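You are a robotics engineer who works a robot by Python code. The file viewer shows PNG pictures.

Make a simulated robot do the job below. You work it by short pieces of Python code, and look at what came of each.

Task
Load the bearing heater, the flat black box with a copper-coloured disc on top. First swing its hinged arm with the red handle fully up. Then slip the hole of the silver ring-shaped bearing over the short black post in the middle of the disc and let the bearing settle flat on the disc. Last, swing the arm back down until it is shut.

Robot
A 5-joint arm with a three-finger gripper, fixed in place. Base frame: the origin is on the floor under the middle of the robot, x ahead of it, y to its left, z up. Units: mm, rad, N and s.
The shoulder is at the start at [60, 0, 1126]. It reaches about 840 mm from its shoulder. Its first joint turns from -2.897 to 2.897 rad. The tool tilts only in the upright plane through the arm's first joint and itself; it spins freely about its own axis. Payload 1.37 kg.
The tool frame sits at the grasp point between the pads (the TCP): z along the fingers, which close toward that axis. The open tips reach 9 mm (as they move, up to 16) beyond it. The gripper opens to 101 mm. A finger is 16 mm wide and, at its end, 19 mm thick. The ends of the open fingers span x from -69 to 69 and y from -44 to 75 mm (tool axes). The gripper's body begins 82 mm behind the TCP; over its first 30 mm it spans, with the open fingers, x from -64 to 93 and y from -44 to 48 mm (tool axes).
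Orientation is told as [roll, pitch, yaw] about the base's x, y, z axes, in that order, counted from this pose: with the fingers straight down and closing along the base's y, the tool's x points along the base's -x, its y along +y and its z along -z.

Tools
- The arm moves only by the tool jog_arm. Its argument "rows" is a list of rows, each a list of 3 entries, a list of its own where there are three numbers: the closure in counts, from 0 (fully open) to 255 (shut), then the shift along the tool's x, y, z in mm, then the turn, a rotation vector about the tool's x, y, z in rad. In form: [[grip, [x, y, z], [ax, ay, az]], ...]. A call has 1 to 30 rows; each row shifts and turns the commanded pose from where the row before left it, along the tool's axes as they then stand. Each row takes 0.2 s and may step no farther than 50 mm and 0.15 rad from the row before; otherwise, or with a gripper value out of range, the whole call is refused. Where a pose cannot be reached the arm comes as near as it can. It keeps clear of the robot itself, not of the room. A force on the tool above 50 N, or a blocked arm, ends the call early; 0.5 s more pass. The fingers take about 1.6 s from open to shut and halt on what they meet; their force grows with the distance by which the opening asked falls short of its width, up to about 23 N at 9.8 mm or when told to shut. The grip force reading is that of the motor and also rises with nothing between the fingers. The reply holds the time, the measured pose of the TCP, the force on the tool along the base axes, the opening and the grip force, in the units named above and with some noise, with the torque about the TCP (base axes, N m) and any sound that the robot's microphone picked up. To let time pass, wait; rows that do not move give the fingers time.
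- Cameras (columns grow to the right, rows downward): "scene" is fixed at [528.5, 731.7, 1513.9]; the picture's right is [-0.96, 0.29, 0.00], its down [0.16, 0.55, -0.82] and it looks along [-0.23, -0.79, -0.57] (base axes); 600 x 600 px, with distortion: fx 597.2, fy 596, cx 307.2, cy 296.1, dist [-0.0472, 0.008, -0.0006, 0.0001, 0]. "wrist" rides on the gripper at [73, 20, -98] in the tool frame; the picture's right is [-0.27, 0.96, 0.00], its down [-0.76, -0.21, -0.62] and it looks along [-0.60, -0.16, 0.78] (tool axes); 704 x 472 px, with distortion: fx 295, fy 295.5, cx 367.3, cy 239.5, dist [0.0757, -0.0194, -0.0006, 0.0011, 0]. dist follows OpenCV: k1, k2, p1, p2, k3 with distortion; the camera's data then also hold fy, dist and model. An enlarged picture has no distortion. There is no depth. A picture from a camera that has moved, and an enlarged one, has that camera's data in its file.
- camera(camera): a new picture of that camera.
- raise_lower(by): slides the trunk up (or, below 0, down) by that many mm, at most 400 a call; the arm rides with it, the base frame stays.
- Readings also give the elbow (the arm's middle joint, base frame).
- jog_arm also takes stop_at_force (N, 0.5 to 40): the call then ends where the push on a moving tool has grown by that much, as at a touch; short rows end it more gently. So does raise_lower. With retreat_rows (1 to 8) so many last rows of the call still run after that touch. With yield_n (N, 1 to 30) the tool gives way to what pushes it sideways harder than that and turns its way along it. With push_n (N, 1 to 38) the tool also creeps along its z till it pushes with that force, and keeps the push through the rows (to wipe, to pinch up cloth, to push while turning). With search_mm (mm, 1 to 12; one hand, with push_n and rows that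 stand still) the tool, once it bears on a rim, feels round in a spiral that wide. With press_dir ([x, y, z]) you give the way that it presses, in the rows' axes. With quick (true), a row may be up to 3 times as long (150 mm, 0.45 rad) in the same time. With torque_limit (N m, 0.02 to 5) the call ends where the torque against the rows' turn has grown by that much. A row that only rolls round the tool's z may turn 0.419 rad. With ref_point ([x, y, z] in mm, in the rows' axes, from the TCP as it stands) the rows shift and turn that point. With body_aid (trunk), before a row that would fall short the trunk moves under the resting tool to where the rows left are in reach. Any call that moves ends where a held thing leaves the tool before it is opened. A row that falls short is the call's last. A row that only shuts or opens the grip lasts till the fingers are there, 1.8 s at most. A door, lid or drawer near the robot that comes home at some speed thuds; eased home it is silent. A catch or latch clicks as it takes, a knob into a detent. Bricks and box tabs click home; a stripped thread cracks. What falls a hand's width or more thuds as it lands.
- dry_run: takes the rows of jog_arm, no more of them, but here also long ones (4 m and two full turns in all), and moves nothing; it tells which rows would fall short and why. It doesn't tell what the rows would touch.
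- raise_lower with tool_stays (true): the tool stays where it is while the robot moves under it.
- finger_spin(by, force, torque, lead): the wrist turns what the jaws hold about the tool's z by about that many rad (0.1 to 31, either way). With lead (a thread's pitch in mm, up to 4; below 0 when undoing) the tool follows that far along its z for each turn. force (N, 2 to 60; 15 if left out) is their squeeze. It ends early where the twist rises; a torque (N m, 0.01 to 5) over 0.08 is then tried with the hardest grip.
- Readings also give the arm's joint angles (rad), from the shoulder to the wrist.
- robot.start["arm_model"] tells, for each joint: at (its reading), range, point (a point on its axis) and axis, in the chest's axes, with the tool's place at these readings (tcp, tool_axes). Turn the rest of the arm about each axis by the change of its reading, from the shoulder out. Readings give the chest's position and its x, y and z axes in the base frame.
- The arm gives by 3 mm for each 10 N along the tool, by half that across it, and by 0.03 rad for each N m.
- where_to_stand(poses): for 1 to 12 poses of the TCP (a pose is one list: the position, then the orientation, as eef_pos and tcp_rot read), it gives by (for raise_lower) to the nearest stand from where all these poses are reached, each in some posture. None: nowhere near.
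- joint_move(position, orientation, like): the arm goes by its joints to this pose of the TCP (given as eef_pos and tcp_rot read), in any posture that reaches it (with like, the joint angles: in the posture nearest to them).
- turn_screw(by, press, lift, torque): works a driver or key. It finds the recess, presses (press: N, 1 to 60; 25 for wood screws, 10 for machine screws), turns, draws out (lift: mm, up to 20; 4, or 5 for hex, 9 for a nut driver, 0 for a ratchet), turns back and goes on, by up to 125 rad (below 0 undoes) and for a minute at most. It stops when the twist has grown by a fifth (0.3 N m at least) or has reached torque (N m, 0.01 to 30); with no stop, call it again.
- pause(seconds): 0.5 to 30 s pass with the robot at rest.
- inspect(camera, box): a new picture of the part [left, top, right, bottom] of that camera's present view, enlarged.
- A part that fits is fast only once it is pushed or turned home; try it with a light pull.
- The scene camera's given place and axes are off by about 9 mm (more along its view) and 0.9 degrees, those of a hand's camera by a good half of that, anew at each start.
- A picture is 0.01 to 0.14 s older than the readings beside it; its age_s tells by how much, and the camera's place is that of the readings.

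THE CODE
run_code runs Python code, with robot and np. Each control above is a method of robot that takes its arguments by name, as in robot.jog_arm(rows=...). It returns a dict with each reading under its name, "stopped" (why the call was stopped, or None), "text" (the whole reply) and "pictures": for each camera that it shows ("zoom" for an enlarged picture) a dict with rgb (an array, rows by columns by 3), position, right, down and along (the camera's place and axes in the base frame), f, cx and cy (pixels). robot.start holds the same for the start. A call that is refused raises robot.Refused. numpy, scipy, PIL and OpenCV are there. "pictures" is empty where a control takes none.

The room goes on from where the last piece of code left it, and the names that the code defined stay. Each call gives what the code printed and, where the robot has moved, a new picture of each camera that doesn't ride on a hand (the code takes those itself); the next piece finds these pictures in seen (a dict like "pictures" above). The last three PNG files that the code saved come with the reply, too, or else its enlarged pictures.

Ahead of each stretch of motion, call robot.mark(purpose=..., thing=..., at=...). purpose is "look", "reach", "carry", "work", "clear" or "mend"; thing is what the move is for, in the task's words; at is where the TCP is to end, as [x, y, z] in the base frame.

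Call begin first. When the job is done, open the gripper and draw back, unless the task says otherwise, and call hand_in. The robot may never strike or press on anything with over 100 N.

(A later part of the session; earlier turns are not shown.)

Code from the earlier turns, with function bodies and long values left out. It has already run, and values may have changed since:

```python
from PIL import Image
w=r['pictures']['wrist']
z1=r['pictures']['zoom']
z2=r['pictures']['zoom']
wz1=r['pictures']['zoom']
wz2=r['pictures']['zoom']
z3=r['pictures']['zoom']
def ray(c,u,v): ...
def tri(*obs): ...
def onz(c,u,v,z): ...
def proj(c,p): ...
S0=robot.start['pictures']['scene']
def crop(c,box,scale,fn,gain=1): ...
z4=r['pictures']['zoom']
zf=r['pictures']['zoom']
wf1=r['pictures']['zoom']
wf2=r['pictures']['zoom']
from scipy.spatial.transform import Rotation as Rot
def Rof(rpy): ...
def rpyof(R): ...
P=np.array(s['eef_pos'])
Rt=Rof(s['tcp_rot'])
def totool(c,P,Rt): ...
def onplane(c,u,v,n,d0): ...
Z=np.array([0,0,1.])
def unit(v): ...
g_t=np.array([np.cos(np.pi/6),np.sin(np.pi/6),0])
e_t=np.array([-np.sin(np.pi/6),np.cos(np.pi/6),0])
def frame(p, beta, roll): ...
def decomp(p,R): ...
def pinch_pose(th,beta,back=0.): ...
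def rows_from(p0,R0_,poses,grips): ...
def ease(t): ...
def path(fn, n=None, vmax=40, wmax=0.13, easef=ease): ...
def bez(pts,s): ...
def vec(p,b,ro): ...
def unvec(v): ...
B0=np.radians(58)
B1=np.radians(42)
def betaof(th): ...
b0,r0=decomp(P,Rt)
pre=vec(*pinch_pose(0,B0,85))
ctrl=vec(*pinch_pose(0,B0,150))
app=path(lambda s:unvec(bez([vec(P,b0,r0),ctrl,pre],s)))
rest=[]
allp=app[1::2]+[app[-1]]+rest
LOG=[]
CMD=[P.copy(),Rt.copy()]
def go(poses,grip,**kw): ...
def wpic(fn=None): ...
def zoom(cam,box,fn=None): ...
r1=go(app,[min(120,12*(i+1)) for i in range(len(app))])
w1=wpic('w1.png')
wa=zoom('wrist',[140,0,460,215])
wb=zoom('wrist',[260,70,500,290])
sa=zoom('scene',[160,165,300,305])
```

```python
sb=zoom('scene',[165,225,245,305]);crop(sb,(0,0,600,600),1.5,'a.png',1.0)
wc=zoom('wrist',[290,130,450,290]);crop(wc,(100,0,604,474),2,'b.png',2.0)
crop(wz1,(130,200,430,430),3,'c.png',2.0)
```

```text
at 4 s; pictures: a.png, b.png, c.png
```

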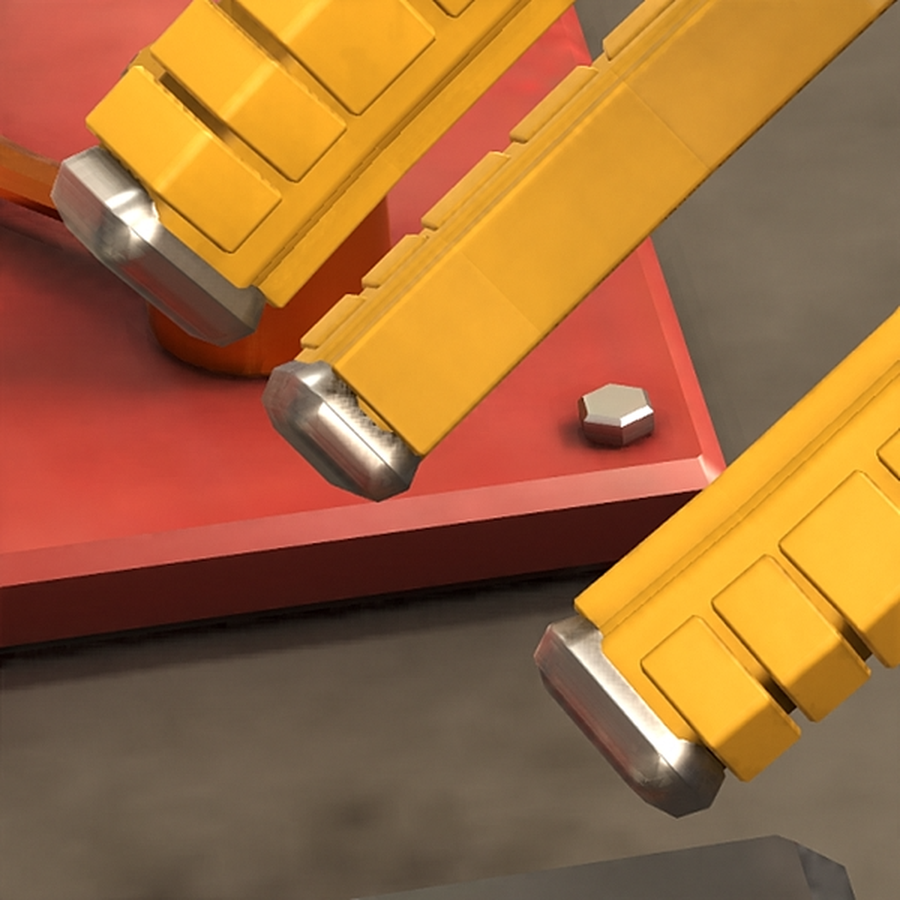

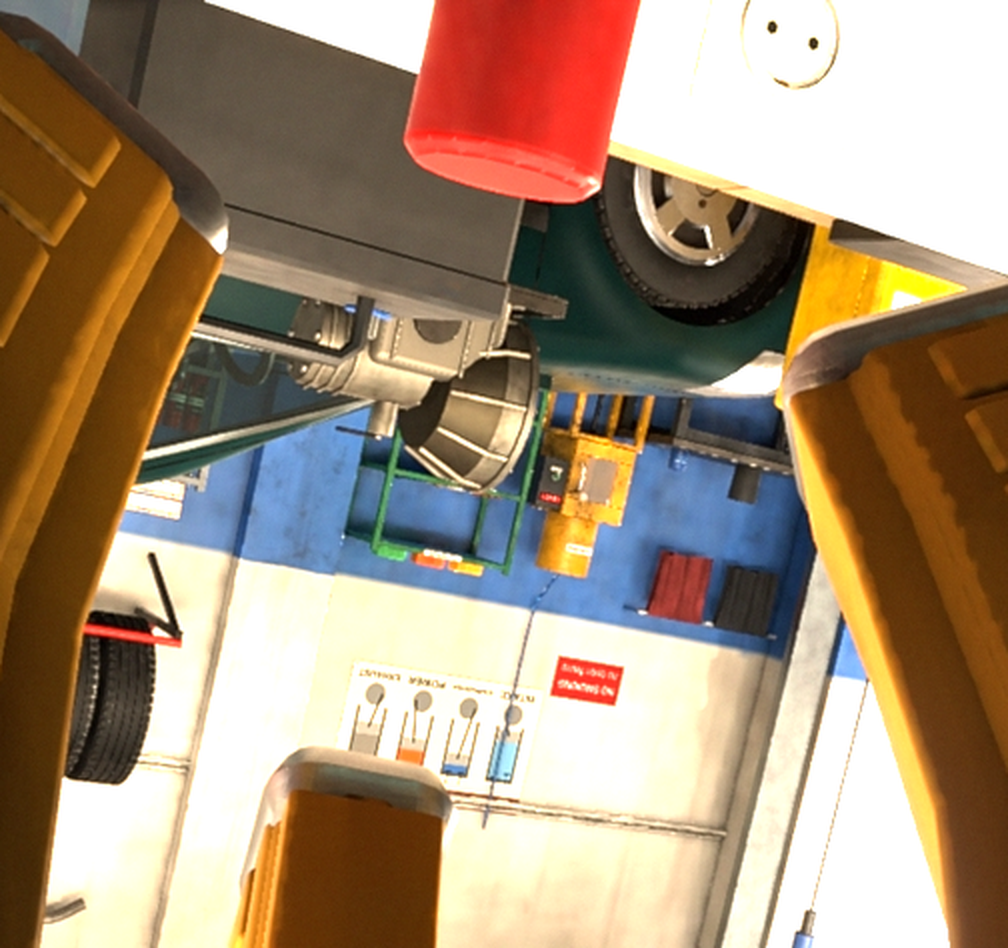

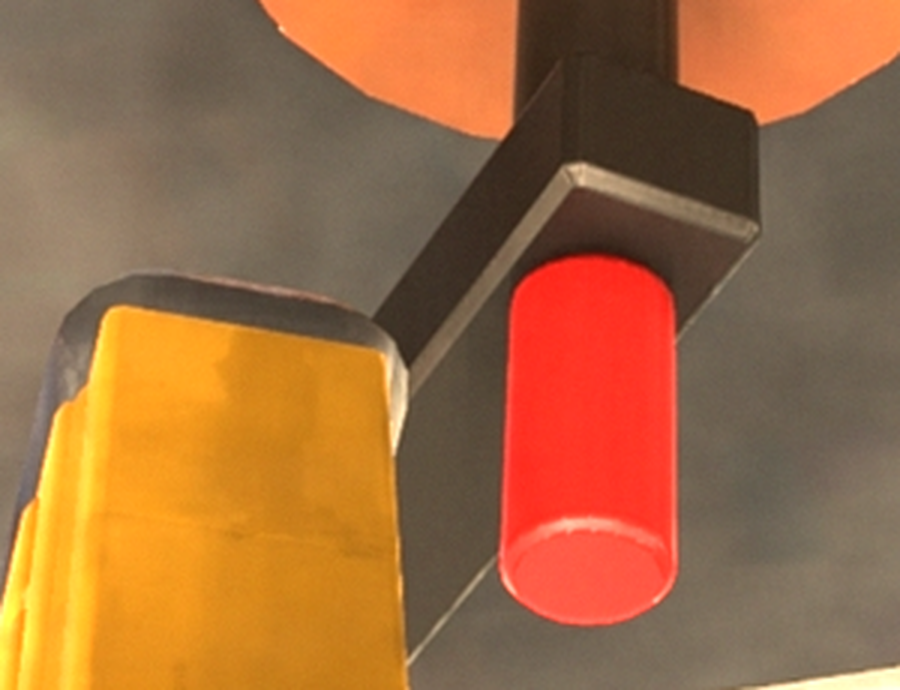

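```python
from scipy.optimize import least_squares
def camR(c): 
    M=np.c_[c['right'],c['down'],c['along']];u_,_,vt=np.linalg.svd(M);return u_@vt
MR=Rot.from_matrix([Rt.T@camR(w),Rof(r1['tcp_rot']).T@camR(w1)]).mean().as_matrix()
print(MR.T.round(4))
print(Rt.T@(w['position']-P),Rof(r1['tcp_rot']).T@(w1['position']-r1['eef_pos']))
MP=np.array([73.,20,-98.4])
def toolof(c):
    R=camR(c)@MR.T;return c['position']-R@MP,R
print(toolof(w)[0],rpyof(toolof(w)[1]),toolof(w1)[0],rpyof(toolof(w1)[1]))
def iswrist(c): return np.linalg.norm(c['position']-S0['position'])>1
def corr(c,x):
    d=dict(c);R=camR(c);k=x[6:12] if iswrist(c) else x[:6]
    d['position']=c['position']+R@k[:3];R=R@Rot.from_rotvec(k[3:]/1000).as_matrix()
    d['right'],d['down'],d['along']=R.T;return d
def cr(u,v,sc,off=(0,0)): return ((u+.5)/sc-.5+off[0],(v+.5)/sc-.5+off[1])
OB={'A':[(z4,cr(391,404,1.3)),(wz1,cr(750,230,3,(130,200))),(wa,cr(922,315,1.5))],
 'B':[(z4,cr(488,314,1.3)),(wz1,cr(574,174,3,(130,200))),(wa,cr(897,250,1.5))],
 'C':[(z3,(90,175)),(wa,cr(232,262,1.5))],
 'D':[(z3,(181,109)),(wa,cr(135,203,1.5))],
 'top':[(z4,cr(307,103,1.3)),(wz1,cr(588,574,3,(130,200))),(wc,cr(503,172,2,(100,0)))],
 'brg':[(z2,(307,257)),(wz2,(385,218))],
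 'bolt1':[(S0,(256,501)),(wz2,(462,426))],
 'disc':[(z1,(386,320)),(wz1,(330,158))]}
FD={1:np.array([0,1.,0]),2:np.array([.866,-.5,0]),3:np.array([-.866,-.5,0])}
FO=[(1,sb,3,-1,cr(279,307,1.5)),(1,sb,2,-1,cr(335,368,1.5)),(1,sb,2,1,cr(424,457,1.5)),(1,sb,1,1,cr(574,603,1.5)),
 (1,wc,2,1,cr(224,256,2,(100,0))),(1,wc,1,1,cr(787,398,2,(100,0))),(1,wc,3,1,cr(290,790,2,(100,0))),(1,wc,3,-1,cr(443,817,2,(100,0))),
 (0,wz1,3,1,cr(106,306,3,(130,200))),(0,wz1,3,-1,cr(386,352,3,(130,200))),(0,wf2,1,-1,(274,87)),(0,wf1,2,1,(421,155)),(0,zf,3,-1,(107,433)),(0,zf,1,1,(378,541))]
TP=[toolof(w),toolof(w1)]
def solveBA(verbose=True):
    names=list(OB)
    x0=np.r_[np.zeros(12),52,2,26,9,8,np.concatenate([tri(*[(c,*uv) for c,uv in OB[n]])[0] for n in names])]
    def res(x,show=False):
        o=[x[:3]/5.5,x[3:6]/9,x[6:9]/3,x[9:12]/5,[(x[16]-8)/.5]]
        pt={n:x[17+3*i:20+3*i] for i,n in enumerate(names)}
        for n in names:
            for c,uv in OB[n]:
                dist=np.linalg.norm(pt[n]-c['position'])
                e=(proj(corr(c,x),pt[n])-uv)/c['f']*dist
                if show: print(n,e.round(1))
                o.append(e/(0.4+dist*0.001))
        for st,c,k,sg,uv in FO:
            q=x[12+2*st]*FD[k]+sg*x[16]*np.cross(Z,FD[k])+x[13+2*st]*Z;q=TP[st][0]+TP[st][1]@q
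            dist=np.linalg.norm(q-c['position']);e=(proj(corr(c,x),q)-uv)/c['f']*dist
            if show: print('f',st,k,sg,e.round(1))
            o.append(e/(0.5+dist*0.001))
        o.append([(pt['A'][2]-pt['B'][2])/.5,(pt['C'][2]-pt['D'][2])/.5,(pt['A'][2]-pt['C'][2])/1.5])
        o.append((pt['top']-pt['disc'])[:2]/1.5)
        return np.concatenate(o)
    so=least_squares(res,x0);x=so.x
    if verbose: res(x,True)
    sd=np.sqrt(np.diag(np.linalg.inv(so.jac.T@so.jac)))
    print('cost',so.cost,'cam',x[:12].round(1),'fing',x[12:17].round(1),sd[12:17].round(1))
    pt={n:x[17+3*i:20+3*i] for i,n in enumerate(names)}
    for i,n in enumerate(names): print(n,pt[n].round(1),sd[17+3*i:20+3*i].round(1))
    return x,pt
X,PT=solveBA()
```

```text
[[-2.645e-01  9.644e-01 -3.000e-04]
 [-7.571e-01 -2.078e-01 -6.193e-01]
 [-5.973e-01 -1.636e-01  7.851e-01]]
[ 72.48112743  18.77288752 -99.92929931] [ 71.89694214  18.90386272 -98.56923295]
[ 250.18374891  250.27611383 1277.70798571] [-0.00254371 -0.00077758  0.00036056] [ 478.33495334  143.74647545 1158.60233437] [-0.67415023 -0.82677674  1.15594385]
A [ 0.  -0.2]
A [ 0.1 -0. ]
A [-0. -0.]
B [-0.1 -0.2]
B [ 0.4 -0.5]
B [-0.2 -0.1]
C [-0.1 -0. ]
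C [ 0.  -0.1]
D [0.4 0.3]
D [-0.2  0.3]
top [ 0.1 -0.1]
top [0.2 0. ]
top [ 0. -0.]
brg [0.1 0.1]
brg [-0.   0.1]
bolt1 [-0.7 -0.5]
bolt1 [ 0.2 -0.5]
disc [0.4 0.7]
disc [-0.5  0.6]
f 1 3 -1 [-0.4  0.2]
f 1 2 -1 [0.2 0.9]
f 1 2 1 [-1.1 -0.3]
f 1 1 1 [-0.1  0.8]
f 1 2 1 [-0.9 -1.8]
f 1 1 1 [2.2 7.4]
f 1 3 1 [ 0.8 -2. ]
f 1 3 -1 [-0.9 -2.2]
f 0 3 1 [ 0.8 -0.1]
f 0 3 -1 [-0.8 -0.4]
f 0 1 -1 [-0.1 -0.9]
f 0 2 1 [-0.8  0.2]
f 0 3 -1 [ 0.8 -0.2]
f 0 1 1 [ 0.1 -1.4]
cost 120.38016597484435 cam [ -0.2  -4.5  -8.2  -6.6  -1.6 -22.7   2.4   5.3  -5.5   6.9   6.9   3.1] fing [57.8  0.9 27.8  6.6  5.8] [0.6 1.4 0.4 1.5 0.2]
A [ 532.4  194.  1073.4] [1.4 0.9 1.2]
B [ 514.8  175.1 1073.5] [1.4 0.8 1.2]
C [ 665.8   73.1 1072.4] [2.1 1.2 1.2]
D [ 647.8   53.1 1072.3] [2.1 1.2 1.2]
top [ 538.4  170.4 1118.3] [1.4 0.8 1.1]
brg [363.3 274.6 911.7] [1.5 1.5 3.1]
bolt1 [457.9 287.  893.6] [1.8 1.6 2.9]
disc [538.2 171.1 994.3] [1.6 1.3 2. ]
at 4 s; pictures: none, as the robot has not moved
```

```python
FO[5]=(1,wc,1,-1,cr(790,398,2,(100,0)))
X,PT=solveBA()
```

```text
A [ 0.  -0.3]
A [-0.   0.3]
A [0.1 0. ]
B [-0.  -0.3]
B [ 0.4 -0.4]
B [-0.1 -0. ]
C [-0.2  0.2]
C [ 0.1 -0.3]
D [0.4 0.5]
D [-0.2  0.3]
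top [-0.1  0.2]
top [ 0.  -0.3]
top [-0.1  0.1]
brg [0.3 0.2]
brg [-0.1  0.2]
bolt1 [-0.4 -0.3]
bolt1 [ 0.1 -0.3]
disc [0.6 0.7]
disc [-0.2  0.5]
f 1 3 -1 [0.1 0.2]
f 1 2 -1 [-0.7 -0.5]
f 1 2 1 [-0.3 -0.1]
f 1 1 1 [-0.5 -0.4]
f 1 2 1 [0.1 0.1]
f 1 1 -1 [-0.  -0.3]
f 1 3 1 [-0.2  0. ]
f 1 3 -1 [0.2 0.3]
f 0 3 1 [-0.2 -0. ]
f 0 3 -1 [0.2 0.1]
f 0 1 -1 [ 0.3 -0.5]
f 0 2 1 [0.1 0.2]
f 0 3 -1 [0.4 0.8]
f 0 1 1 [ 0.2 -0.8]
cost 10.397684845233817 cam [ -0.9  -1.3  -5.4  -5.   -2.5 -15.7   3.    0.8  -4.   -2.    2.1  -5.3] fing [58.6  5.1 27.5  7.5  6.9] [0.6 1.4 0.4 1.5 0.2]
A [ 533.6  192.7 1071.7] [1.4 0.9 1.2]
B [ 515.9  173.8 1071.8] [1.4 0.8 1.2]
C [ 666.4   72.5 1072.3] [2.1 1.1 1.2]
D [ 648.3   52.7 1072.2] [2.1 1.2 1.2]
top [ 539.5  169.4 1116.4] [1.4 0.8 1.1]
brg [365.  271.2 906.3] [1.5 1.5 3.1]
bolt1 [460.1 283.8 889.1] [1.8 1.6 2.9]
disc [539.6 169.4 992.8] [1.6 1.3 2. ]
at 4 s; pictures: none, as the robot has not moved
```

```python
ct=totool(corr(wc,X),*TP[1])
for uv in [(224,256),(180,365),(128,492),(85,622),(62,760),(45,940)]:
    p=onplane(ct,*cr(*uv,2,(100,0)),[.5,.866,0],7);print('f2',round(p@FD[2],1),p[2])
ct=totool(corr(sa,X),*TP[1])
for uv in [(361,730),(450,655),(548,565),(595,510),(634,458),(690,367)]:
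    p=onplane(ct,*cr(*uv,1.5),[-1,0,0],7);print('f1',p[1],p[2])
print('cap',[onplane(ct,*cr(*uv,1.5),[-1,0,0],7)[1:] for uv in [(345,745),(340,765),(420,852),(445,835),(458,830)]])
Uh=unit(np.r_[((PT['A']+PT['B'])-(PT['C']+PT['D']))[:2],0]);Hh=np.cross(Uh,Z)
print('U',Uh,'h',Hh)
cw=corr(wa,X)
side=(PT['B']@Hh+PT['D']@Hh)/2-0.7
E0=(PT['C']+PT['D'])/2
def loc(p): d=np.array(p)-E0;return np.array([d@Uh,d@Hh,p[2]]).round(1)
for n in PT: print(n,loc(PT[n]))
for uv in [(144,106),(500,108),(915,113),(130,197)]: print('side',loc(onplane(cw,*cr(*uv,1.5),Hh,side)))
for uv in [(119,88),(127,5),(277,100),(292,5),(777,108),(797,5),(908,110),(928,5)]: print('mid',loc(onplane(cw,*cr(*uv,1.5),Hh,E0@Hh)))
cz=corr(z3,X)
print('hpost',[loc(onz(cz,u,v,991)) for u,v in [(138,438),(281,408),(200,463)]])
print('rear bottom',loc(onplane(cz,108,256,Hh,E0@Hh+14)),loc(onplane(cz,87,184,Hh,E0@Hh+14)))
```

```text
f2 27.6 7.4
f2 28.5 -8.6
f2 29.5 -23.4
f2 29.7 -34.9
f2 28.9 -44.2
f2 27.5 -53.8
f1 28.0 7.5
f1 29.6 -12.8
f1 30.4 -36.2
f1 29.2 -49.0
f1 27.4 -60.5
f1 22.5 -79.3
cap [array([27.9, 11.3]), array([29.9, 14.4]), array([51.5, 15.3]), array([52.5, 10.2]), array([53.5,  8. ])]
U [-0.73950937  0.67314627  0.        ] h [ 0.67314627  0.73950937 -0.        ]
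A [ 179.1   12.9 1071.7]
B [ 179.4  -12.9 1071.8]
C [  -0.    13.4 1072.3]
D [   0.   -13.4 1072.2]
top [ 1.5910e+02 -3.0000e-01  1.1164e+03]
brg [356.6 -42.4 906.3]
bolt1 [294.8  30.9 889.1]
disc [ 1.590e+02 -2.000e-01  9.928e+02]
side [  -1.2  -13.9 1051. ]
side [  95.2  -13.9 1050.4]
side [ 177.6  -13.9 1050.3]
side [  -1.1  -13.8 1070.9]
mid [ -30.4   -0.  1038.6]
mid [ -32.   -0. 1019.]
mid [  21.8   -0.  1041.1]
mid [  21.4    0.  1020.2]
mid [ 146.1    0.  1041.5]
mid [1.457e+02 1.000e-01 1.023e+03]
mid [ 171.6    0.  1041.6]
mid [ 170.9   -0.  1023.6]
hpost [array([-14.1,  10. , 991. ]), array([  7.1, -12.8, 991. ]), array([  4.7,  10.1, 991. ])]
rear bottom [-6.0000e-01  1.4000e+01  1.0509e+03] [-6.0000e-01  1.4000e+01  1.0703e+03]
at 4 s; pictures: none, as the robot has not moved
```

```python
U=Uh.copy();H=np.r_[(E0-1.2*U)[:2],1061.2];LH=160.3;HP=10.8+29.5
PIN=15.8*g_t+np.array([0,0,-6.5])
def fingerpts(rt):
    lean=np.radians(3.3+(27.5-rt)*0.85);zt=7.5-(27.5-rt)*0.12
    o=[]
    for k in FD:
        n=np.cross(Z,FD[k]);ax=np.array([-np.sin(lean),np.cos(lean)]);nn=np.array([np.cos(lean),np.sin(lean)])
        for l in np.arange(-70,7.1,3.5):
            for t in np.arange(0,25 if l<=0 else 22,3):
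                for ww in(-8,0,8):
                    rz=np.array([rt,zt])+l*ax+t*nn;o.append(rz[0]*FD[k]+ww*n+rz[1]*Z)
    return np.array(o)
def barclear(p,R,th,rt):
    q=p+fingerpts(rt)@R.T-H
    a=np.cos(th)*Z-np.sin(th)*U; b=np.cos(th)*U+np.sin(th)*Z
    l=np.c_[q@b-91,q@Hh,q@a];d=np.abs(l)-[91,14.5,11]
    return (np.linalg.norm(np.maximum(d,0),axis=1)+np.minimum(d.max(1),0)).min()
for thd in (0,15,30,45,60,75,90,100,110,120):
    th=np.radians(thd);p,b,ro=pinch_pose(th,betaof(th));R=frame(p,b,ro)
    a=np.cos(th)*Z-np.sin(th)*U
    print(thd,p.round(1),round(np.degrees(np.arccos(-R[:,2]@a))),[round(barclear(p,R,th,rt),1) for rt in(15,24,27.5)])
```

```text
0 [ 552.7  174.3 1111.5] 58 [np.float64(9.6), np.float64(6.0), np.float64(4.7)]
15 [ 566.   159.4 1150.5] 64 [np.float64(11.4), np.float64(7.4), np.float64(5.9)]
30 [ 585.5  138.4 1183.6] 72 [np.float64(13.9), np.float64(9.7), np.float64(8.1)]
45 [ 610.3  112.6 1208.8] 82 [np.float64(16.7), np.float64(13.2), np.float64(11.5)]
60 [ 638.8   83.6 1224.4] 94 [np.float64(18.4), np.float64(16.7), np.float64(16.0)]
75 [ 669.4   52.9 1229.3] 106 [np.float64(15.6), np.float64(15.7), np.float64(15.7)]
90 [ 699.9   22.5 1223.1] 119 [np.float64(11.7), np.float64(11.7), np.float64(11.6)]
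100 [ 718.8    3.  1212.9] 128 [np.float64(8.6), np.float64(8.7), np.float64(8.7)]
110 [ 735.9  -15.1 1197.8] 137 [np.float64(5.6), np.float64(5.8), np.float64(5.8)]
120 [ 750.2  -31.2 1178. ] 145 [np.float64(2.3), np.float64(3.1), np.float64(3.4)]
at 4 s; pictures: none, as the robot has not moved
```

```python
CMD[0]=TP[1][0].copy()
def cur(): return vec(CMD[0],*decomp(*CMD))
tgt=vec(*pinch_pose(0,B0));c0=cur()
mid=vec(*pinch_pose(0,B0,45))
ps=path(lambda s:unvec(bez([c0,mid,tgt],s)),n=9)
r2=go(ps,134)
w2=wpic('w2.png');print(toolof(w2)[0].round(1),rpyof(toolof(w2)[1]).round(3))
wd=zoom('wrist',[270,110,470,300]);crop(wd,(0,0,704,474),1.4,'a.png',1.7)
sc=zoom('scene',[110,265,220,375],'b.png')
cw=corr(wd,X)
print('pred top',proj(cw,PT['top'])*1.4)
```

```text
time_s: 6.7
eef_pos: [550.7, 174.8, 1109.1]
tcp_rot: [-0.668, -0.824, 1.158]
ft_force: [0.2, 0.0, -0.7]
wrist_torque: [0.02, 0.0, 0.01]
gripper_width: 47.3
gripper_force: 2.5
joint angles: [-0.339, 0.34, 0.0, 2.204, 0.0, -0.414, -0.518]
elbow: [199.0, 49.0, 1429.6]
joints allow a turn about the tool's z of: [3.491, -2.443]
trunk travel left (down, up): [-525.0, 65.0]
chest position: [-0.8, 2.3, 1124.6]
chest axes: [[1.0, 0.0, 0.0002], [0.0, 1.0, -0.001], [-0.0002, 0.001, 1.0]]
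cmd [ 552.7  174.3 1111.5] [-0.675 -0.825  1.168]
[ 551.8  175.1 1110.5] [-0.67  -0.827  1.161]
pred top [447.84627583 491.26261493]
at 7 s; pictures: scene, w2.png, a.png, b.png
```

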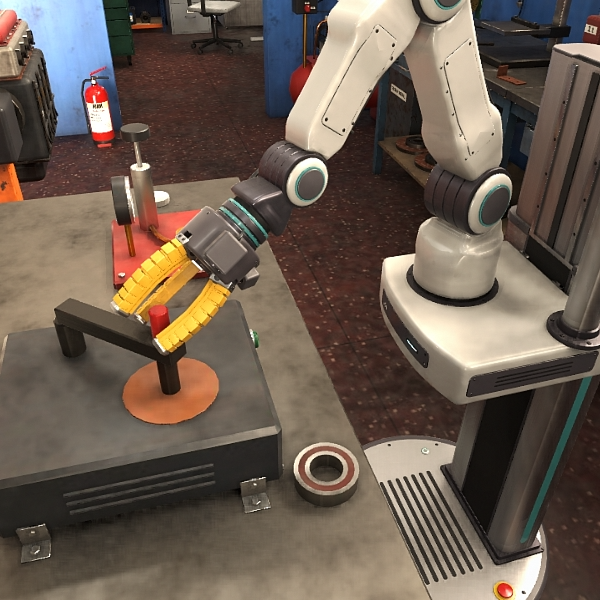

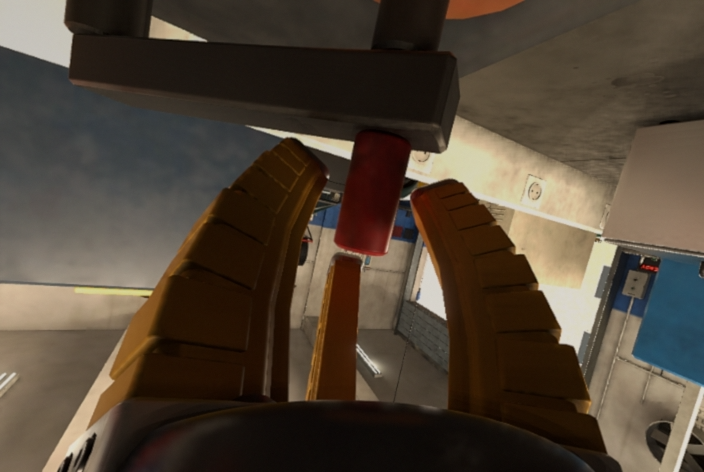

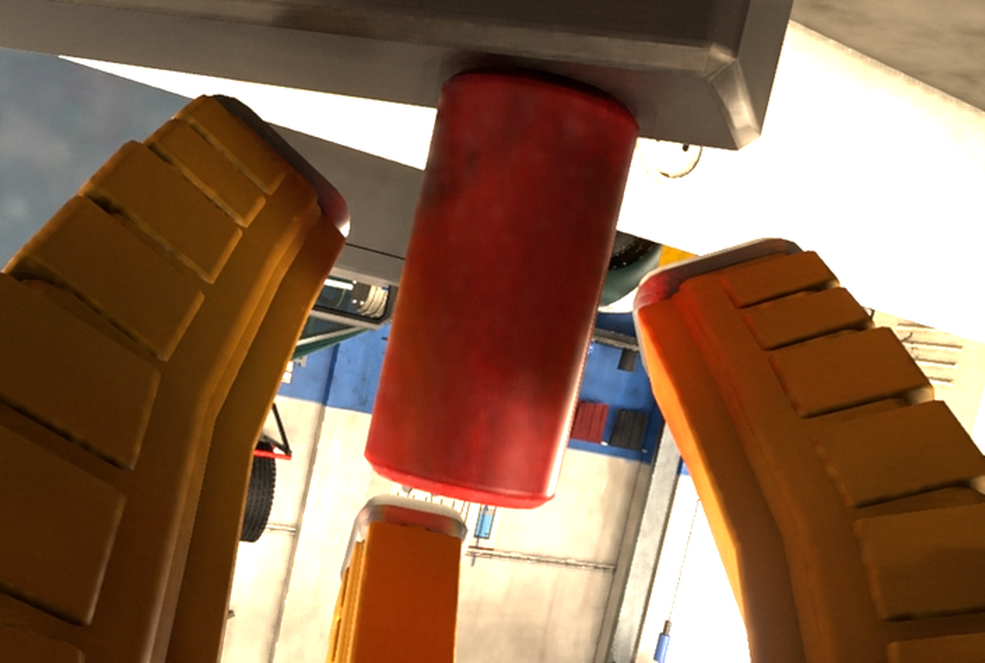

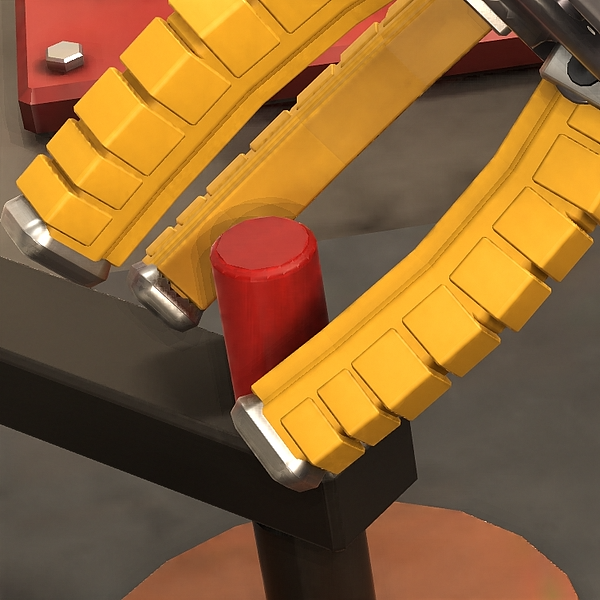

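```python
OB['top'].append((wd,cr(460,482,1.4)))
OB['B'].append((wd,cr(722,62,1.4)))
X,PT=solveBA(False)
T2=toolof(w2)
def intool(q,T): l=T[1].T@(q-T[0]);return np.array([l@g_t,l@e_t,l[2]]).round(1)
print('handle top (g,e,z)',intool(PT['top'],T2),'pinch pt',intool(PT['top']-15*Z,T2))
ct=totool(corr(wd,X),*T2)
for l_,r_ in [((418,215),(620,215)),((385,355),(590,350))]:
    d=unit(ray(ct,*cr(*l_,1.4))[1]+ray(ct,*cr(*r_,1.4))[1]);ang=np.arccos(ray(ct,*cr(*l_,1.4))[1]@ray(ct,*cr(*r_,1.4))[1])
    a=T2[1].T@Z;o=ct['position'];tp=T2[1].T@(PT['top']-T2[0])
    t_=np.linalg.lstsq(np.c_[d,-a],tp-o,rcond=None)[0];q=o+d*t_[0];print(round(q@g_t,1),round(q@e_t,1),round(q[2],1),'dia',2*t_[0]*np.sin(ang/2))
p=onplane(ct,*cr(346,238,1.4),[.5,.866,0],7);print('tip2',p@g_t,p@e_t,p[2])
p=onplane(ct,*cr(641,310,1.4),[1,0,0],7);print('tip1',p@g_t,p@e_t,p[2])
```

```text
cost 13.49278288149813 cam [ -1.4  -1.   -7.   -5.2  -1.6 -17.6   2.5   1.   -4.3  -0.4   5.7  -2.6] fing [58.7  5.1 27.6  7.9  6.9] [0.6 1.4 0.4 1.5 0.2]
A [ 534.   193.5 1071. ] [1.4 0.9 1.1]
B [ 516.   174.6 1071. ] [1.3 0.7 1.1]
C [ 666.9   73.  1071.4] [2.1 1.  1.1]
D [ 648.8   53.  1071.3] [2.  1.  1.1]
top [ 539.8  170.3 1115.6] [1.3 0.7 0.9]
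brg [364.7 272.9 906.6] [1.5 1.3 3. ]
bolt1 [459.8 285.6 889.4] [1.8 1.4 2.8]
disc [539.8 170.5 992.2] [1.6 1.1 1.9]
handle top (g,e,z) [  2.5  -0.6 -13.6] pinch pt [15.2 -0.7 -5.6]
28.3 -0.3 2.5 dia 21.879933683378503
15.3 -0.4 -5.6 dia 22.487342198420674
tip2 18.45063509461097 -18.042562584220406 6.8
tip1 18.46217782649107 17.977430013854082 6.4
at 7 s; pictures: none, as the robot has not moved
```

```python
r3=go([tuple(CMD)],205)
w3=wpic('w3.png');print(toolof(w3)[0].round(1),rpyof(toolof(w3)[1]).round(3))
sc=zoom('scene',[110,265,220,375],'b.png')
```

```text
time_s: 7.7
eef_pos: [551.1, 174.7, 1109.0]
tcp_rot: [-0.67, -0.825, 1.16]
ft_force: [-0.2, -0.2, 0.9]
mean force: [0.04, 0.07, 0.03]
wrist_torque: [0.01, 0.02, 0.0]
gripper_width: 20.0
gripper_force: 3.8
joint angles: [-0.337, 0.342, 0.0, 2.204, 0.0, -0.414, -0.518]
elbow: [199.0, 49.0, 1429.6]
joints allow a turn about the tool's z of: [3.491, -2.443]
trunk travel left (down, up): [-525.0, 65.0]
chest position: [-0.8, 2.4, 1124.6]
chest axes: [[1.0, 0.0, 0.0002], [0.0, 1.0, -0.001], [-0.0002, 0.001, 1.0]]
cmd [ 552.7  174.3 1111.5] [-0.675 -0.825  1.168]
[ 552.3  175.  1110.4] [-0.671 -0.827  1.162]
at 8 s; pictures: scene, w3.png, b.png
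```

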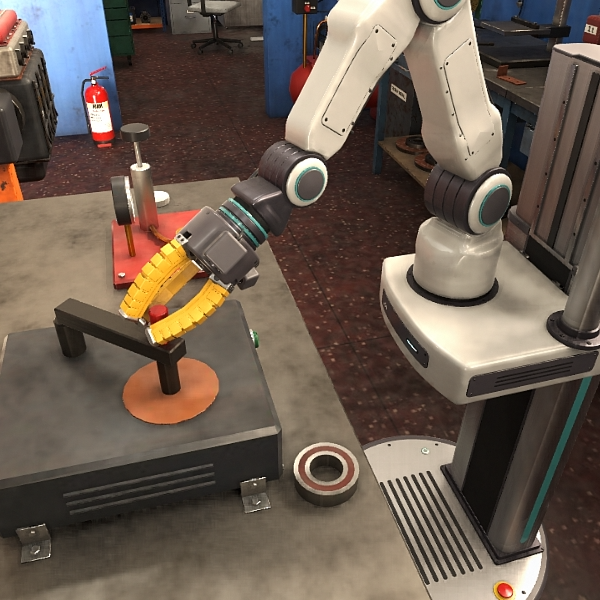

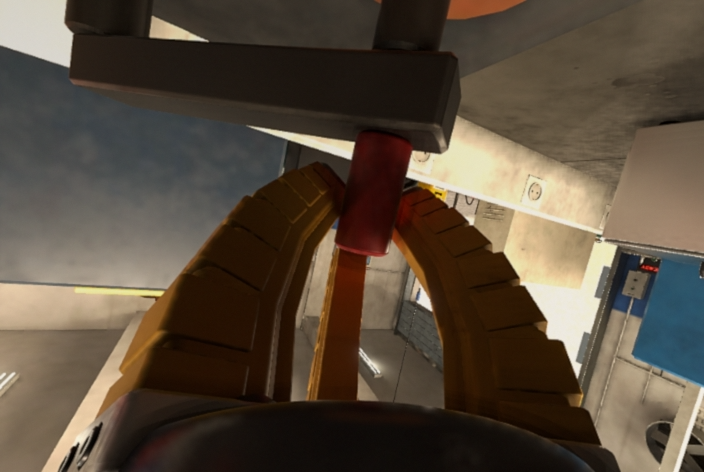

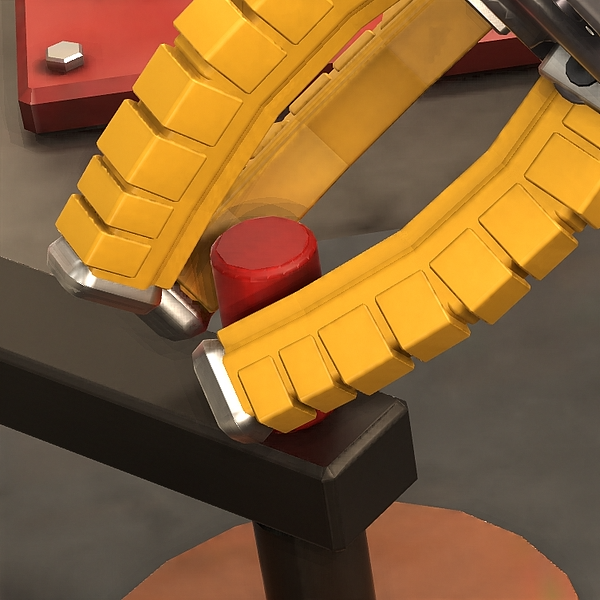

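```python
we=zoom('wrist',[290,130,450,300]);crop(we,(100,0,604,474),2,'a.png',2.2)
T3=toolof(w3)
ct=totool(corr(sc,X),*T3)
for uv in [(217,331),(300,291),(400,228),(440,188),(492,157),(520,105)]:
    p=onplane(ct,*uv,[-1,0,0],7);print('f1',p[1],p[2])
for uv in [(166,291),(215,200),(258,118)]:
    p=onplane(ct,*uv,-np.cross(Z,FD[3]),7);print('f3',round(p@FD[3],1),p[2])
print('handle top',(T3[1].T@(PT['top']-T3[0])).round(1),intool(PT['top'],T3))
```

```text
f1 11.0 3.8
f1 17.4 -13.8
f1 22.9 -37.3
f1 22.8 -48.8
f1 26.0 -60.8
f1 22.2 -72.4
f3 12.3 4.7
f3 20.2 -15.7
f3 27.4 -33.8
handle top [  2.4   1.1 -14. ] [  2.6  -0.3 -14. ]
at 8 s; pictures: a.png
```

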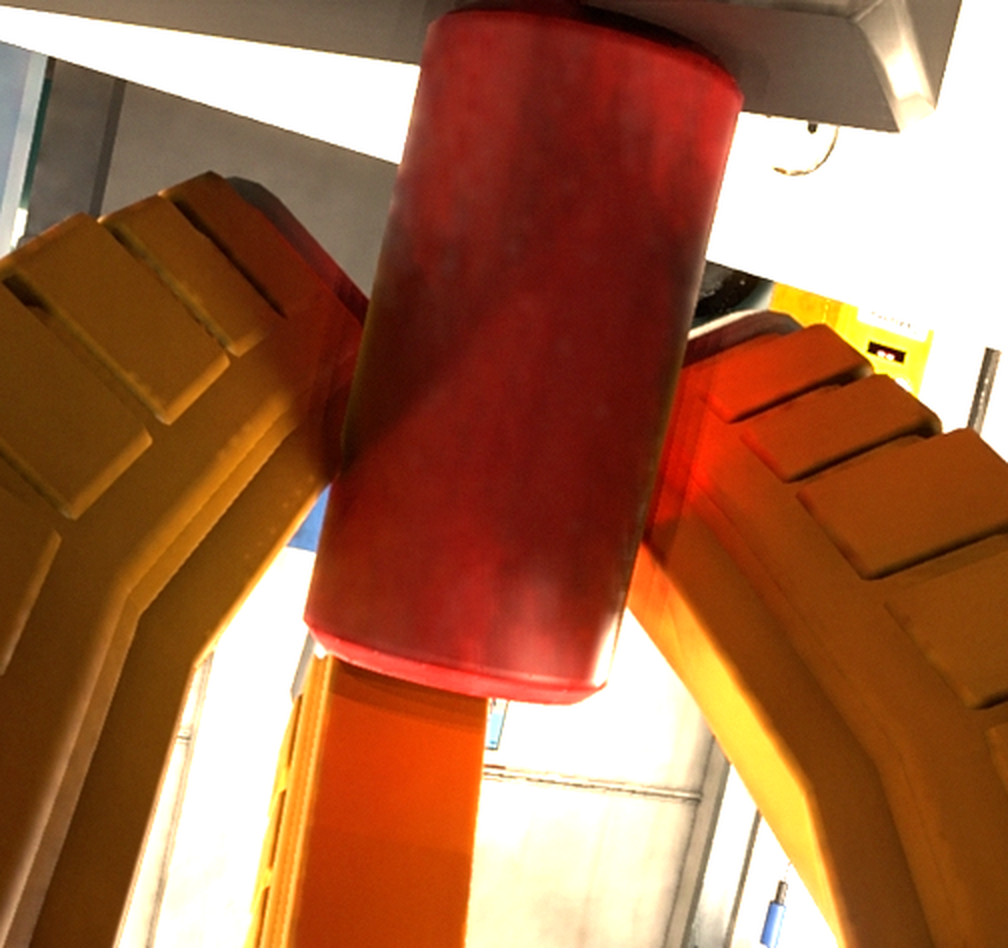

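```python
ct=totool(corr(we,X),*T3)
for uv in [(330,483),(260,578),(195,667),(160,800),(128,940)]:
    p=onplane(ct,*cr(*uv,2,(100,0)),[.5,.866,0],7);print('f2',round(p@FD[2],1),p[2],'g,e',round(p@g_t,1),round(p@e_t,1))
for uv in [(630,610),(720,700),(808,785),(835,940)]:
    p=onplane(ct,*cr(*uv,2,(100,0)),[1,0,0],7);print('f1',p[1],p[2],'g,e',round(p@g_t,1),round(p@e_t,1))
sd=zoom('scene',[125,295,195,365]);crop(sd,(0,0,600,600),1.6,'a.png',1.2)
```

```text
f2 17.2 -12.5 g,e 14.7 -11.4
f2 21.3 -26.5 g,e 16.7 -14.9
f2 24.1 -36.8 g,e 18.1 -17.4
f2 24.6 -46.8 g,e 18.4 -17.8
f2 24.6 -55.3 g,e 18.3 -17.9
f1 14.6 -17.6 g,e 13.4 9.1
f1 19.4 -27.9 g,e 15.8 13.3
f1 23.4 -36.2 g,e 17.8 16.8
f1 23.1 -47.2 g,e 17.6 16.5
at 8 s; pictures: a.png
```

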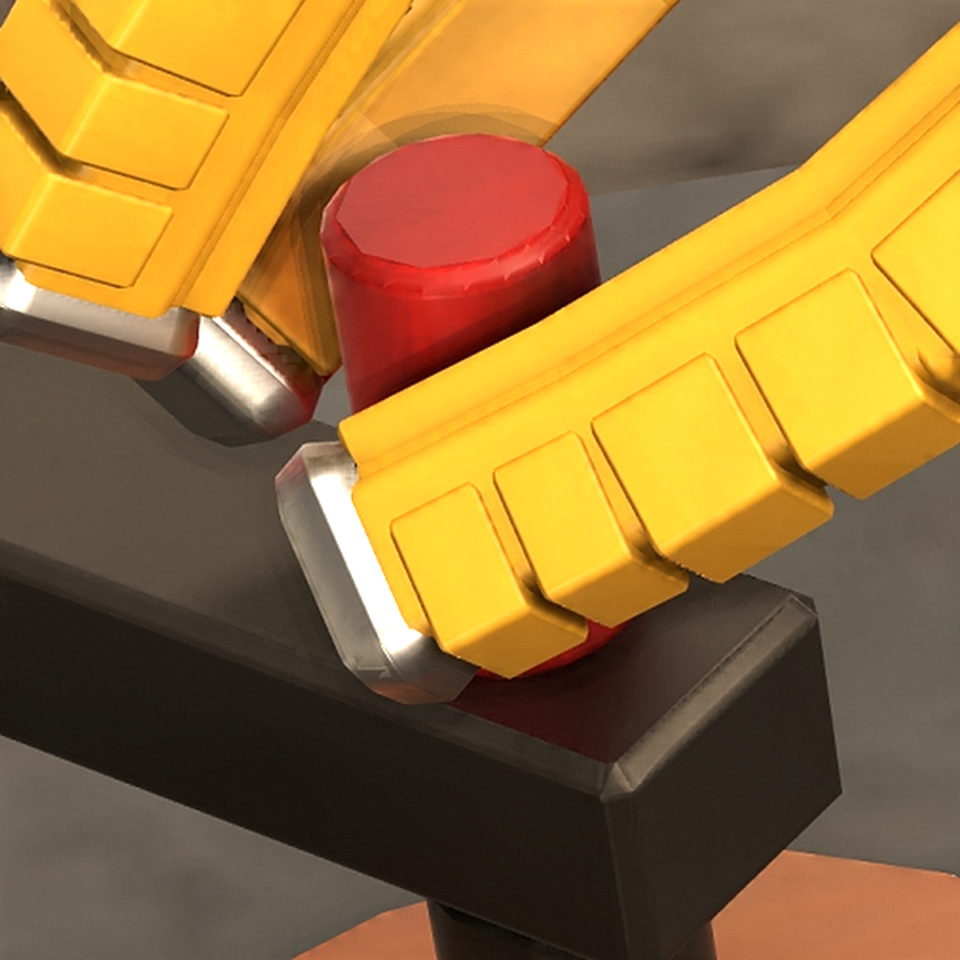

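```python
ct=totool(corr(sd,X),*T3)
ob=[(1,1,(338,428)),(2,1,(332,375)),(2,-1,(243,298)),(3,-1,(220,316))]
def rs(x): return np.concatenate([(proj(ct,x[0]*FD[k]+sg*6.9*np.cross(Z,FD[k])+x[1]*Z)-cr(*uv,1.6))/ct['f']*680 for k,sg,uv in ob])
so=least_squares(rs,[12,4]);print(so.x,so.fun.round(1))
for k,sg,uv in ob:
    p=onplane(ct,*cr(*uv,1.6),np.cross(Z,FD[k])*sg,6.9);print(k,sg,round(p@FD[k],1),p[2], onz(ct,*cr(*uv,1.6),so.x[1]))
for uv in [(338,428),(540,322),(600,283),(800,168),(958,25)]:
    p=onplane(ct,*cr(*uv,1.6),[-1,0,0],7);print('f1',p[1],p[2])
for uv in [(220,316),(322,165),(408,5)]:
    p=onplane(ct,*cr(*uv,1.6),-np.cross(Z,FD[3]),7);print('f3',round(p@FD[3],1),p[2])
print([ (r_['gripper_width'],r_['gripper_force']) for r_ in LOG])
```

```text
[11.29403678  4.06363478] [ 0.1 -0.1  0.2  0.3 -2.5 -2.6  0.4  0.5]
1 1 11.3 4.2 [-7.8 11.6  4.1]
2 1 13.3 4.2 [13.6 -0.2  4.1]
2 -1 -13.3 1.5 [ 6.4 -7.8  4.1]
3 -1 12.0 3.9 [-12.6  -0.6   4.1]
f1 11.3 4.2
f1 17.0 -13.4
f1 18.2 -19.1
f1 23.3 -37.1
f1 24.1 -54.4
f3 12.1 3.9
f3 15.8 -10.7
f3 21.3 -24.9
[(52.7, 3.0), (47.3, 2.5), (20.0, 3.8)]
at 8 s; pictures: none, as the robot has not moved
```

```python
pn=(CMD[0]+[0,0,-4.0],CMD[1])
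r4=go([pn,pn],[205,236])
w4=wpic('w4.png');T4=toolof(w4);print(T4[0].round(1),rpyof(T4[1]).round(3))
sd2=zoom('scene',[125,295,195,365]);crop(sd2,(0,0,600,600),1.6,'a.png',1.2)
```

```text
time_s: 8.6
eef_pos: [552.1, 173.8, 1102.8]
tcp_rot: [-0.666, -0.825, 1.159]
ft_force: [1.9, -0.9, -0.7]
wrist_torque: [0.02, -0.02, -0.01]
gripper_width: 18.2
gripper_force: 19.5
joint angles: [-0.339, 0.354, 0.0, 2.21, 0.0, -0.431, -0.52]
elbow: [199.9, 48.8, 1432.3]
joints allow a turn about the tool's z of: [3.491, -2.443]
trunk travel left (down, up): [-525.0, 65.0]
chest position: [0.6, 1.6, 1125.2]
chest axes: [[1.0, -0.0001, -0.0004], [0.0001, 1.0, -0.001], [0.0004, 0.001, 1.0]]
cmd [ 552.7  174.3 1107.5] [-0.675 -0.825  1.168]
[ 552.1  173.7 1104.6] [-0.671 -0.824  1.161]
at 9 s; pictures: scene, w4.png, a.png
```

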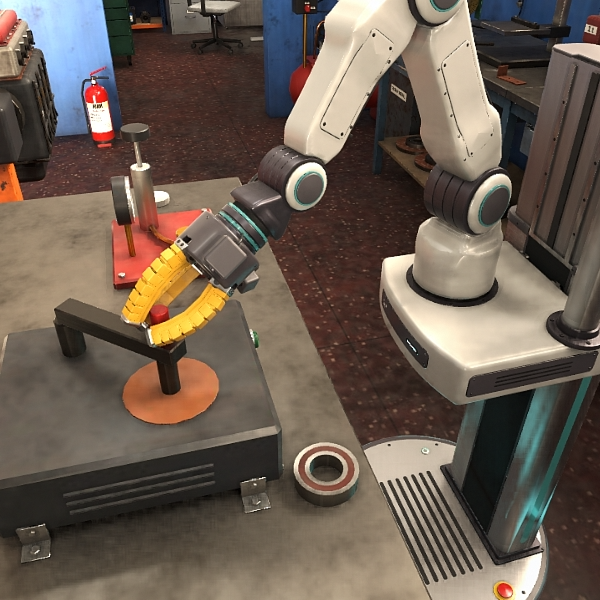

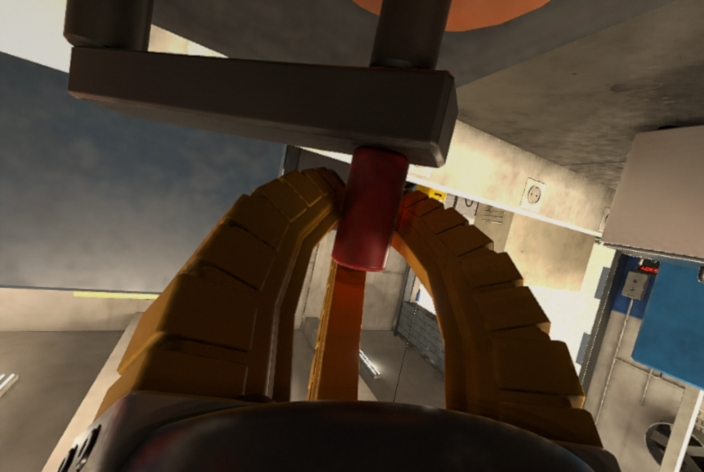

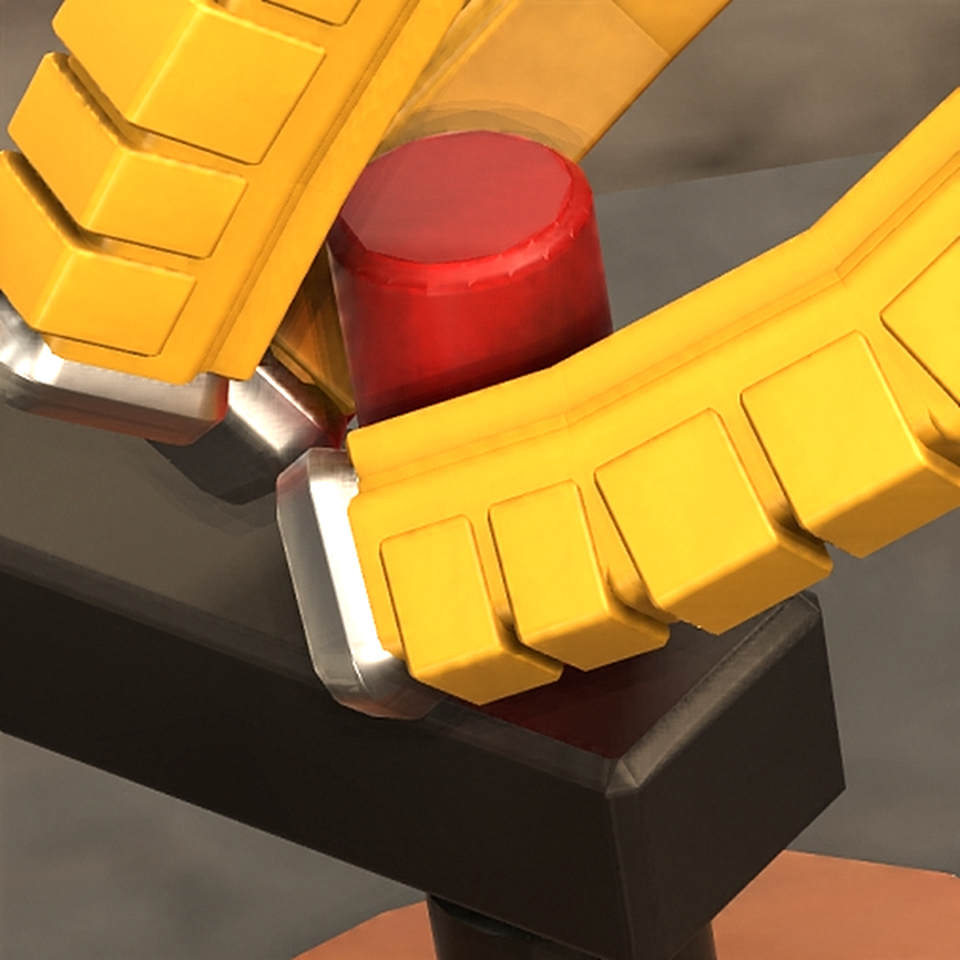

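```python
E0=(PT['C']+PT['D'])/2
U=unit(np.r_[((PT['A']+PT['B'])-(PT['C']+PT['D']))[:2],0]);Hh=np.cross(U,Z)
H=np.r_[(PT['top']-160.3*U)[:2],PT['C'][2]-10.8]
tl=intool(PT['top'],T4);print('top in tool',tl)
dn=(11.8-tl[0])/np.sin(B0);q=PT['top']-dn*Z
PIN=T4[1].T@(q-T4[0]);HP=q[2]-H[2];print('depth',dn,'PIN',intool(q,T4),'HP',HP,'H',H)
OFF=CMD[0]-pinch_pose(0,B0)[0];print('off',OFF)
OFF0=OFF.copy();OFF1=np.array([0.5,-0.3,1.2])
def arc(thd):
    th=np.radians(thd);p,b,ro=pinch_pose(th,betaof(th));k=min(1,max(0,thd/15))
    return p+OFF0*(1-k)+OFF1*k,b,ro
def arcposes(a,b,step=2.5):
    n=int(np.ceil(abs(b-a)/step));o=[]
    for t in np.linspace(a,b,n+1)[1:]:
        p,be,ro=arc(t);o.append((p,frame(p,be,ro)))
    return o
robot.mark(purpose='work',thing='hinged arm with the red handle (swing fully up)',at=[float(x) for x in arc(95)[0].round()])
r5=go(arcposes(0,35),236,stop_at_force=16)
w5=wpic('w5.png');T5=toolof(w5);print(T5[0].round(1),rpyof(T5[1]).round(3))
se=zoom('scene',[30,190,230,390],'a.png')
```

```text
top in tool [ -2.6   0.8 -16.6]
depth 16.98016900841419 PIN [11.8  0.8 -7.6] HP 38.00379035174478 H [ 658.3636662    62.33890316 1060.61115795]
off [0.66428886 0.53658675 2.84486085]
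time_s: 9.8
eef_pos: [556.3, 169.8, 1115.4]
tcp_rot: [-0.611, -0.863, 1.074]
ft_force: [2.6, -2.1, 1.8]
wrist_torque: [-0.04, 0.01, 0.04]
gripper_width: 8.4
gripper_force: 5.2
joint angles: [-0.332, 0.335, 0.0, 2.185, 0.0, -0.387, -0.456]
elbow: [198.2, 48.7, 1432.4]
joints allow a turn about the tool's z of: [3.316, -2.443]
trunk travel left (down, up): [-525.0, 65.0]
chest position: [0.2, 1.2, 1125.4]
chest axes: [[1.0, -0.0001, 0.0], [0.0001, 1.0, -0.0007], [0.0, 0.0007, 1.0]]
stopped in row 3: the held thing left the tool; the commanded pose is now the measured one
STOPPED stopped in row 3: the held thing left the tool; the commanded pose is now the measured one
cmd [ 556.3  169.8 1115.4] [-0.611 -0.863  1.074]
[ 557.   170.4 1116.8] [-0.615 -0.865  1.08 ]
at 10 s; pictures: scene, w5.png, a.png
```

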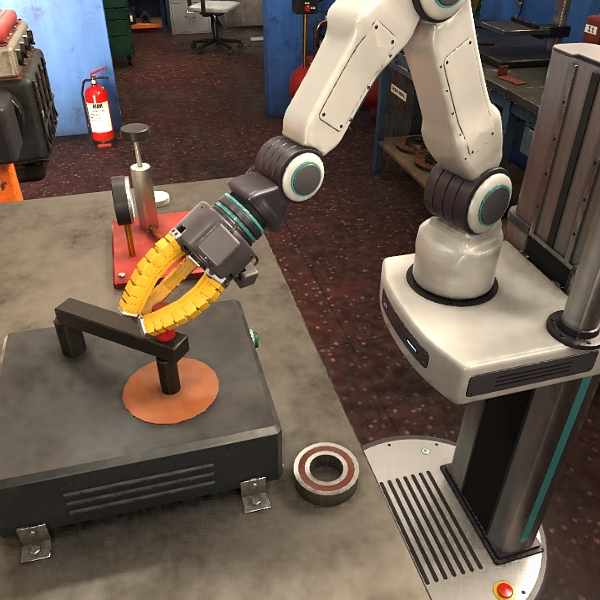

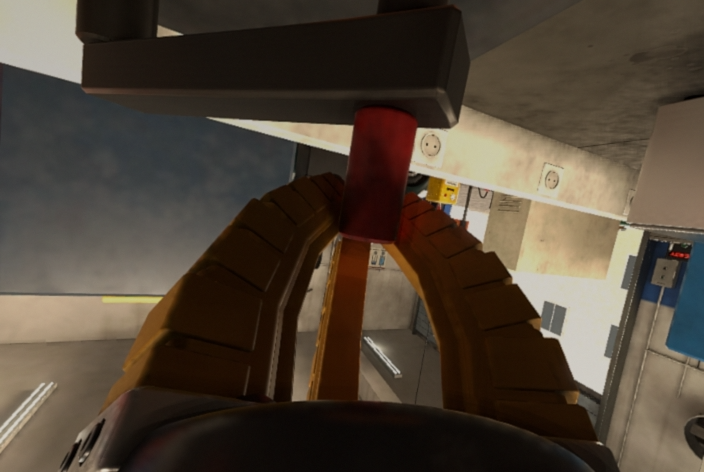

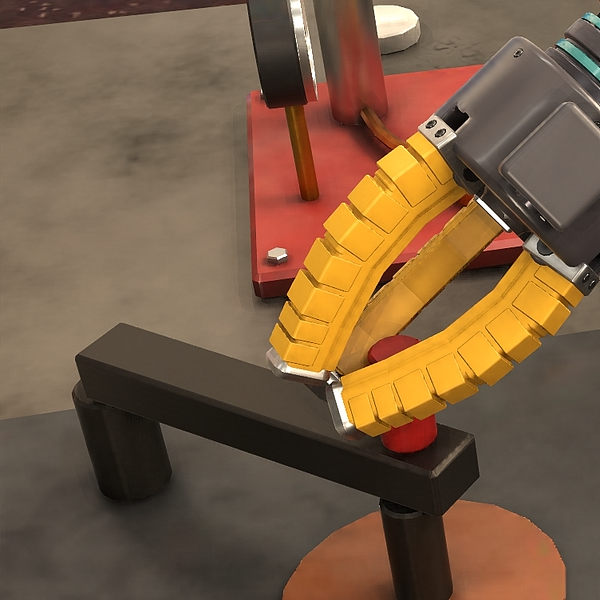

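```python
sf=zoom('scene',[120,295,220,405]);crop(sf,(0,0,600,600),1.6,'a.png',1.6)
wg=zoom('wrist',[280,0,480,270]);crop(wg,(130,0,574,474),2,'b.png',2.2)
sg=zoom('scene',[40,280,140,380]);crop(sg,(0,0,600,600),1.3,'c.png',1.8)
print(sf['f'],sf['cx'],sf['cy'],z4['f'],z4['cx'],z4['cy'])
```

```text
3230.0 1045.4 5.8 3230.0 1045.4 5.8
at 10 s; pictures: a.png, b.png, c.png
```

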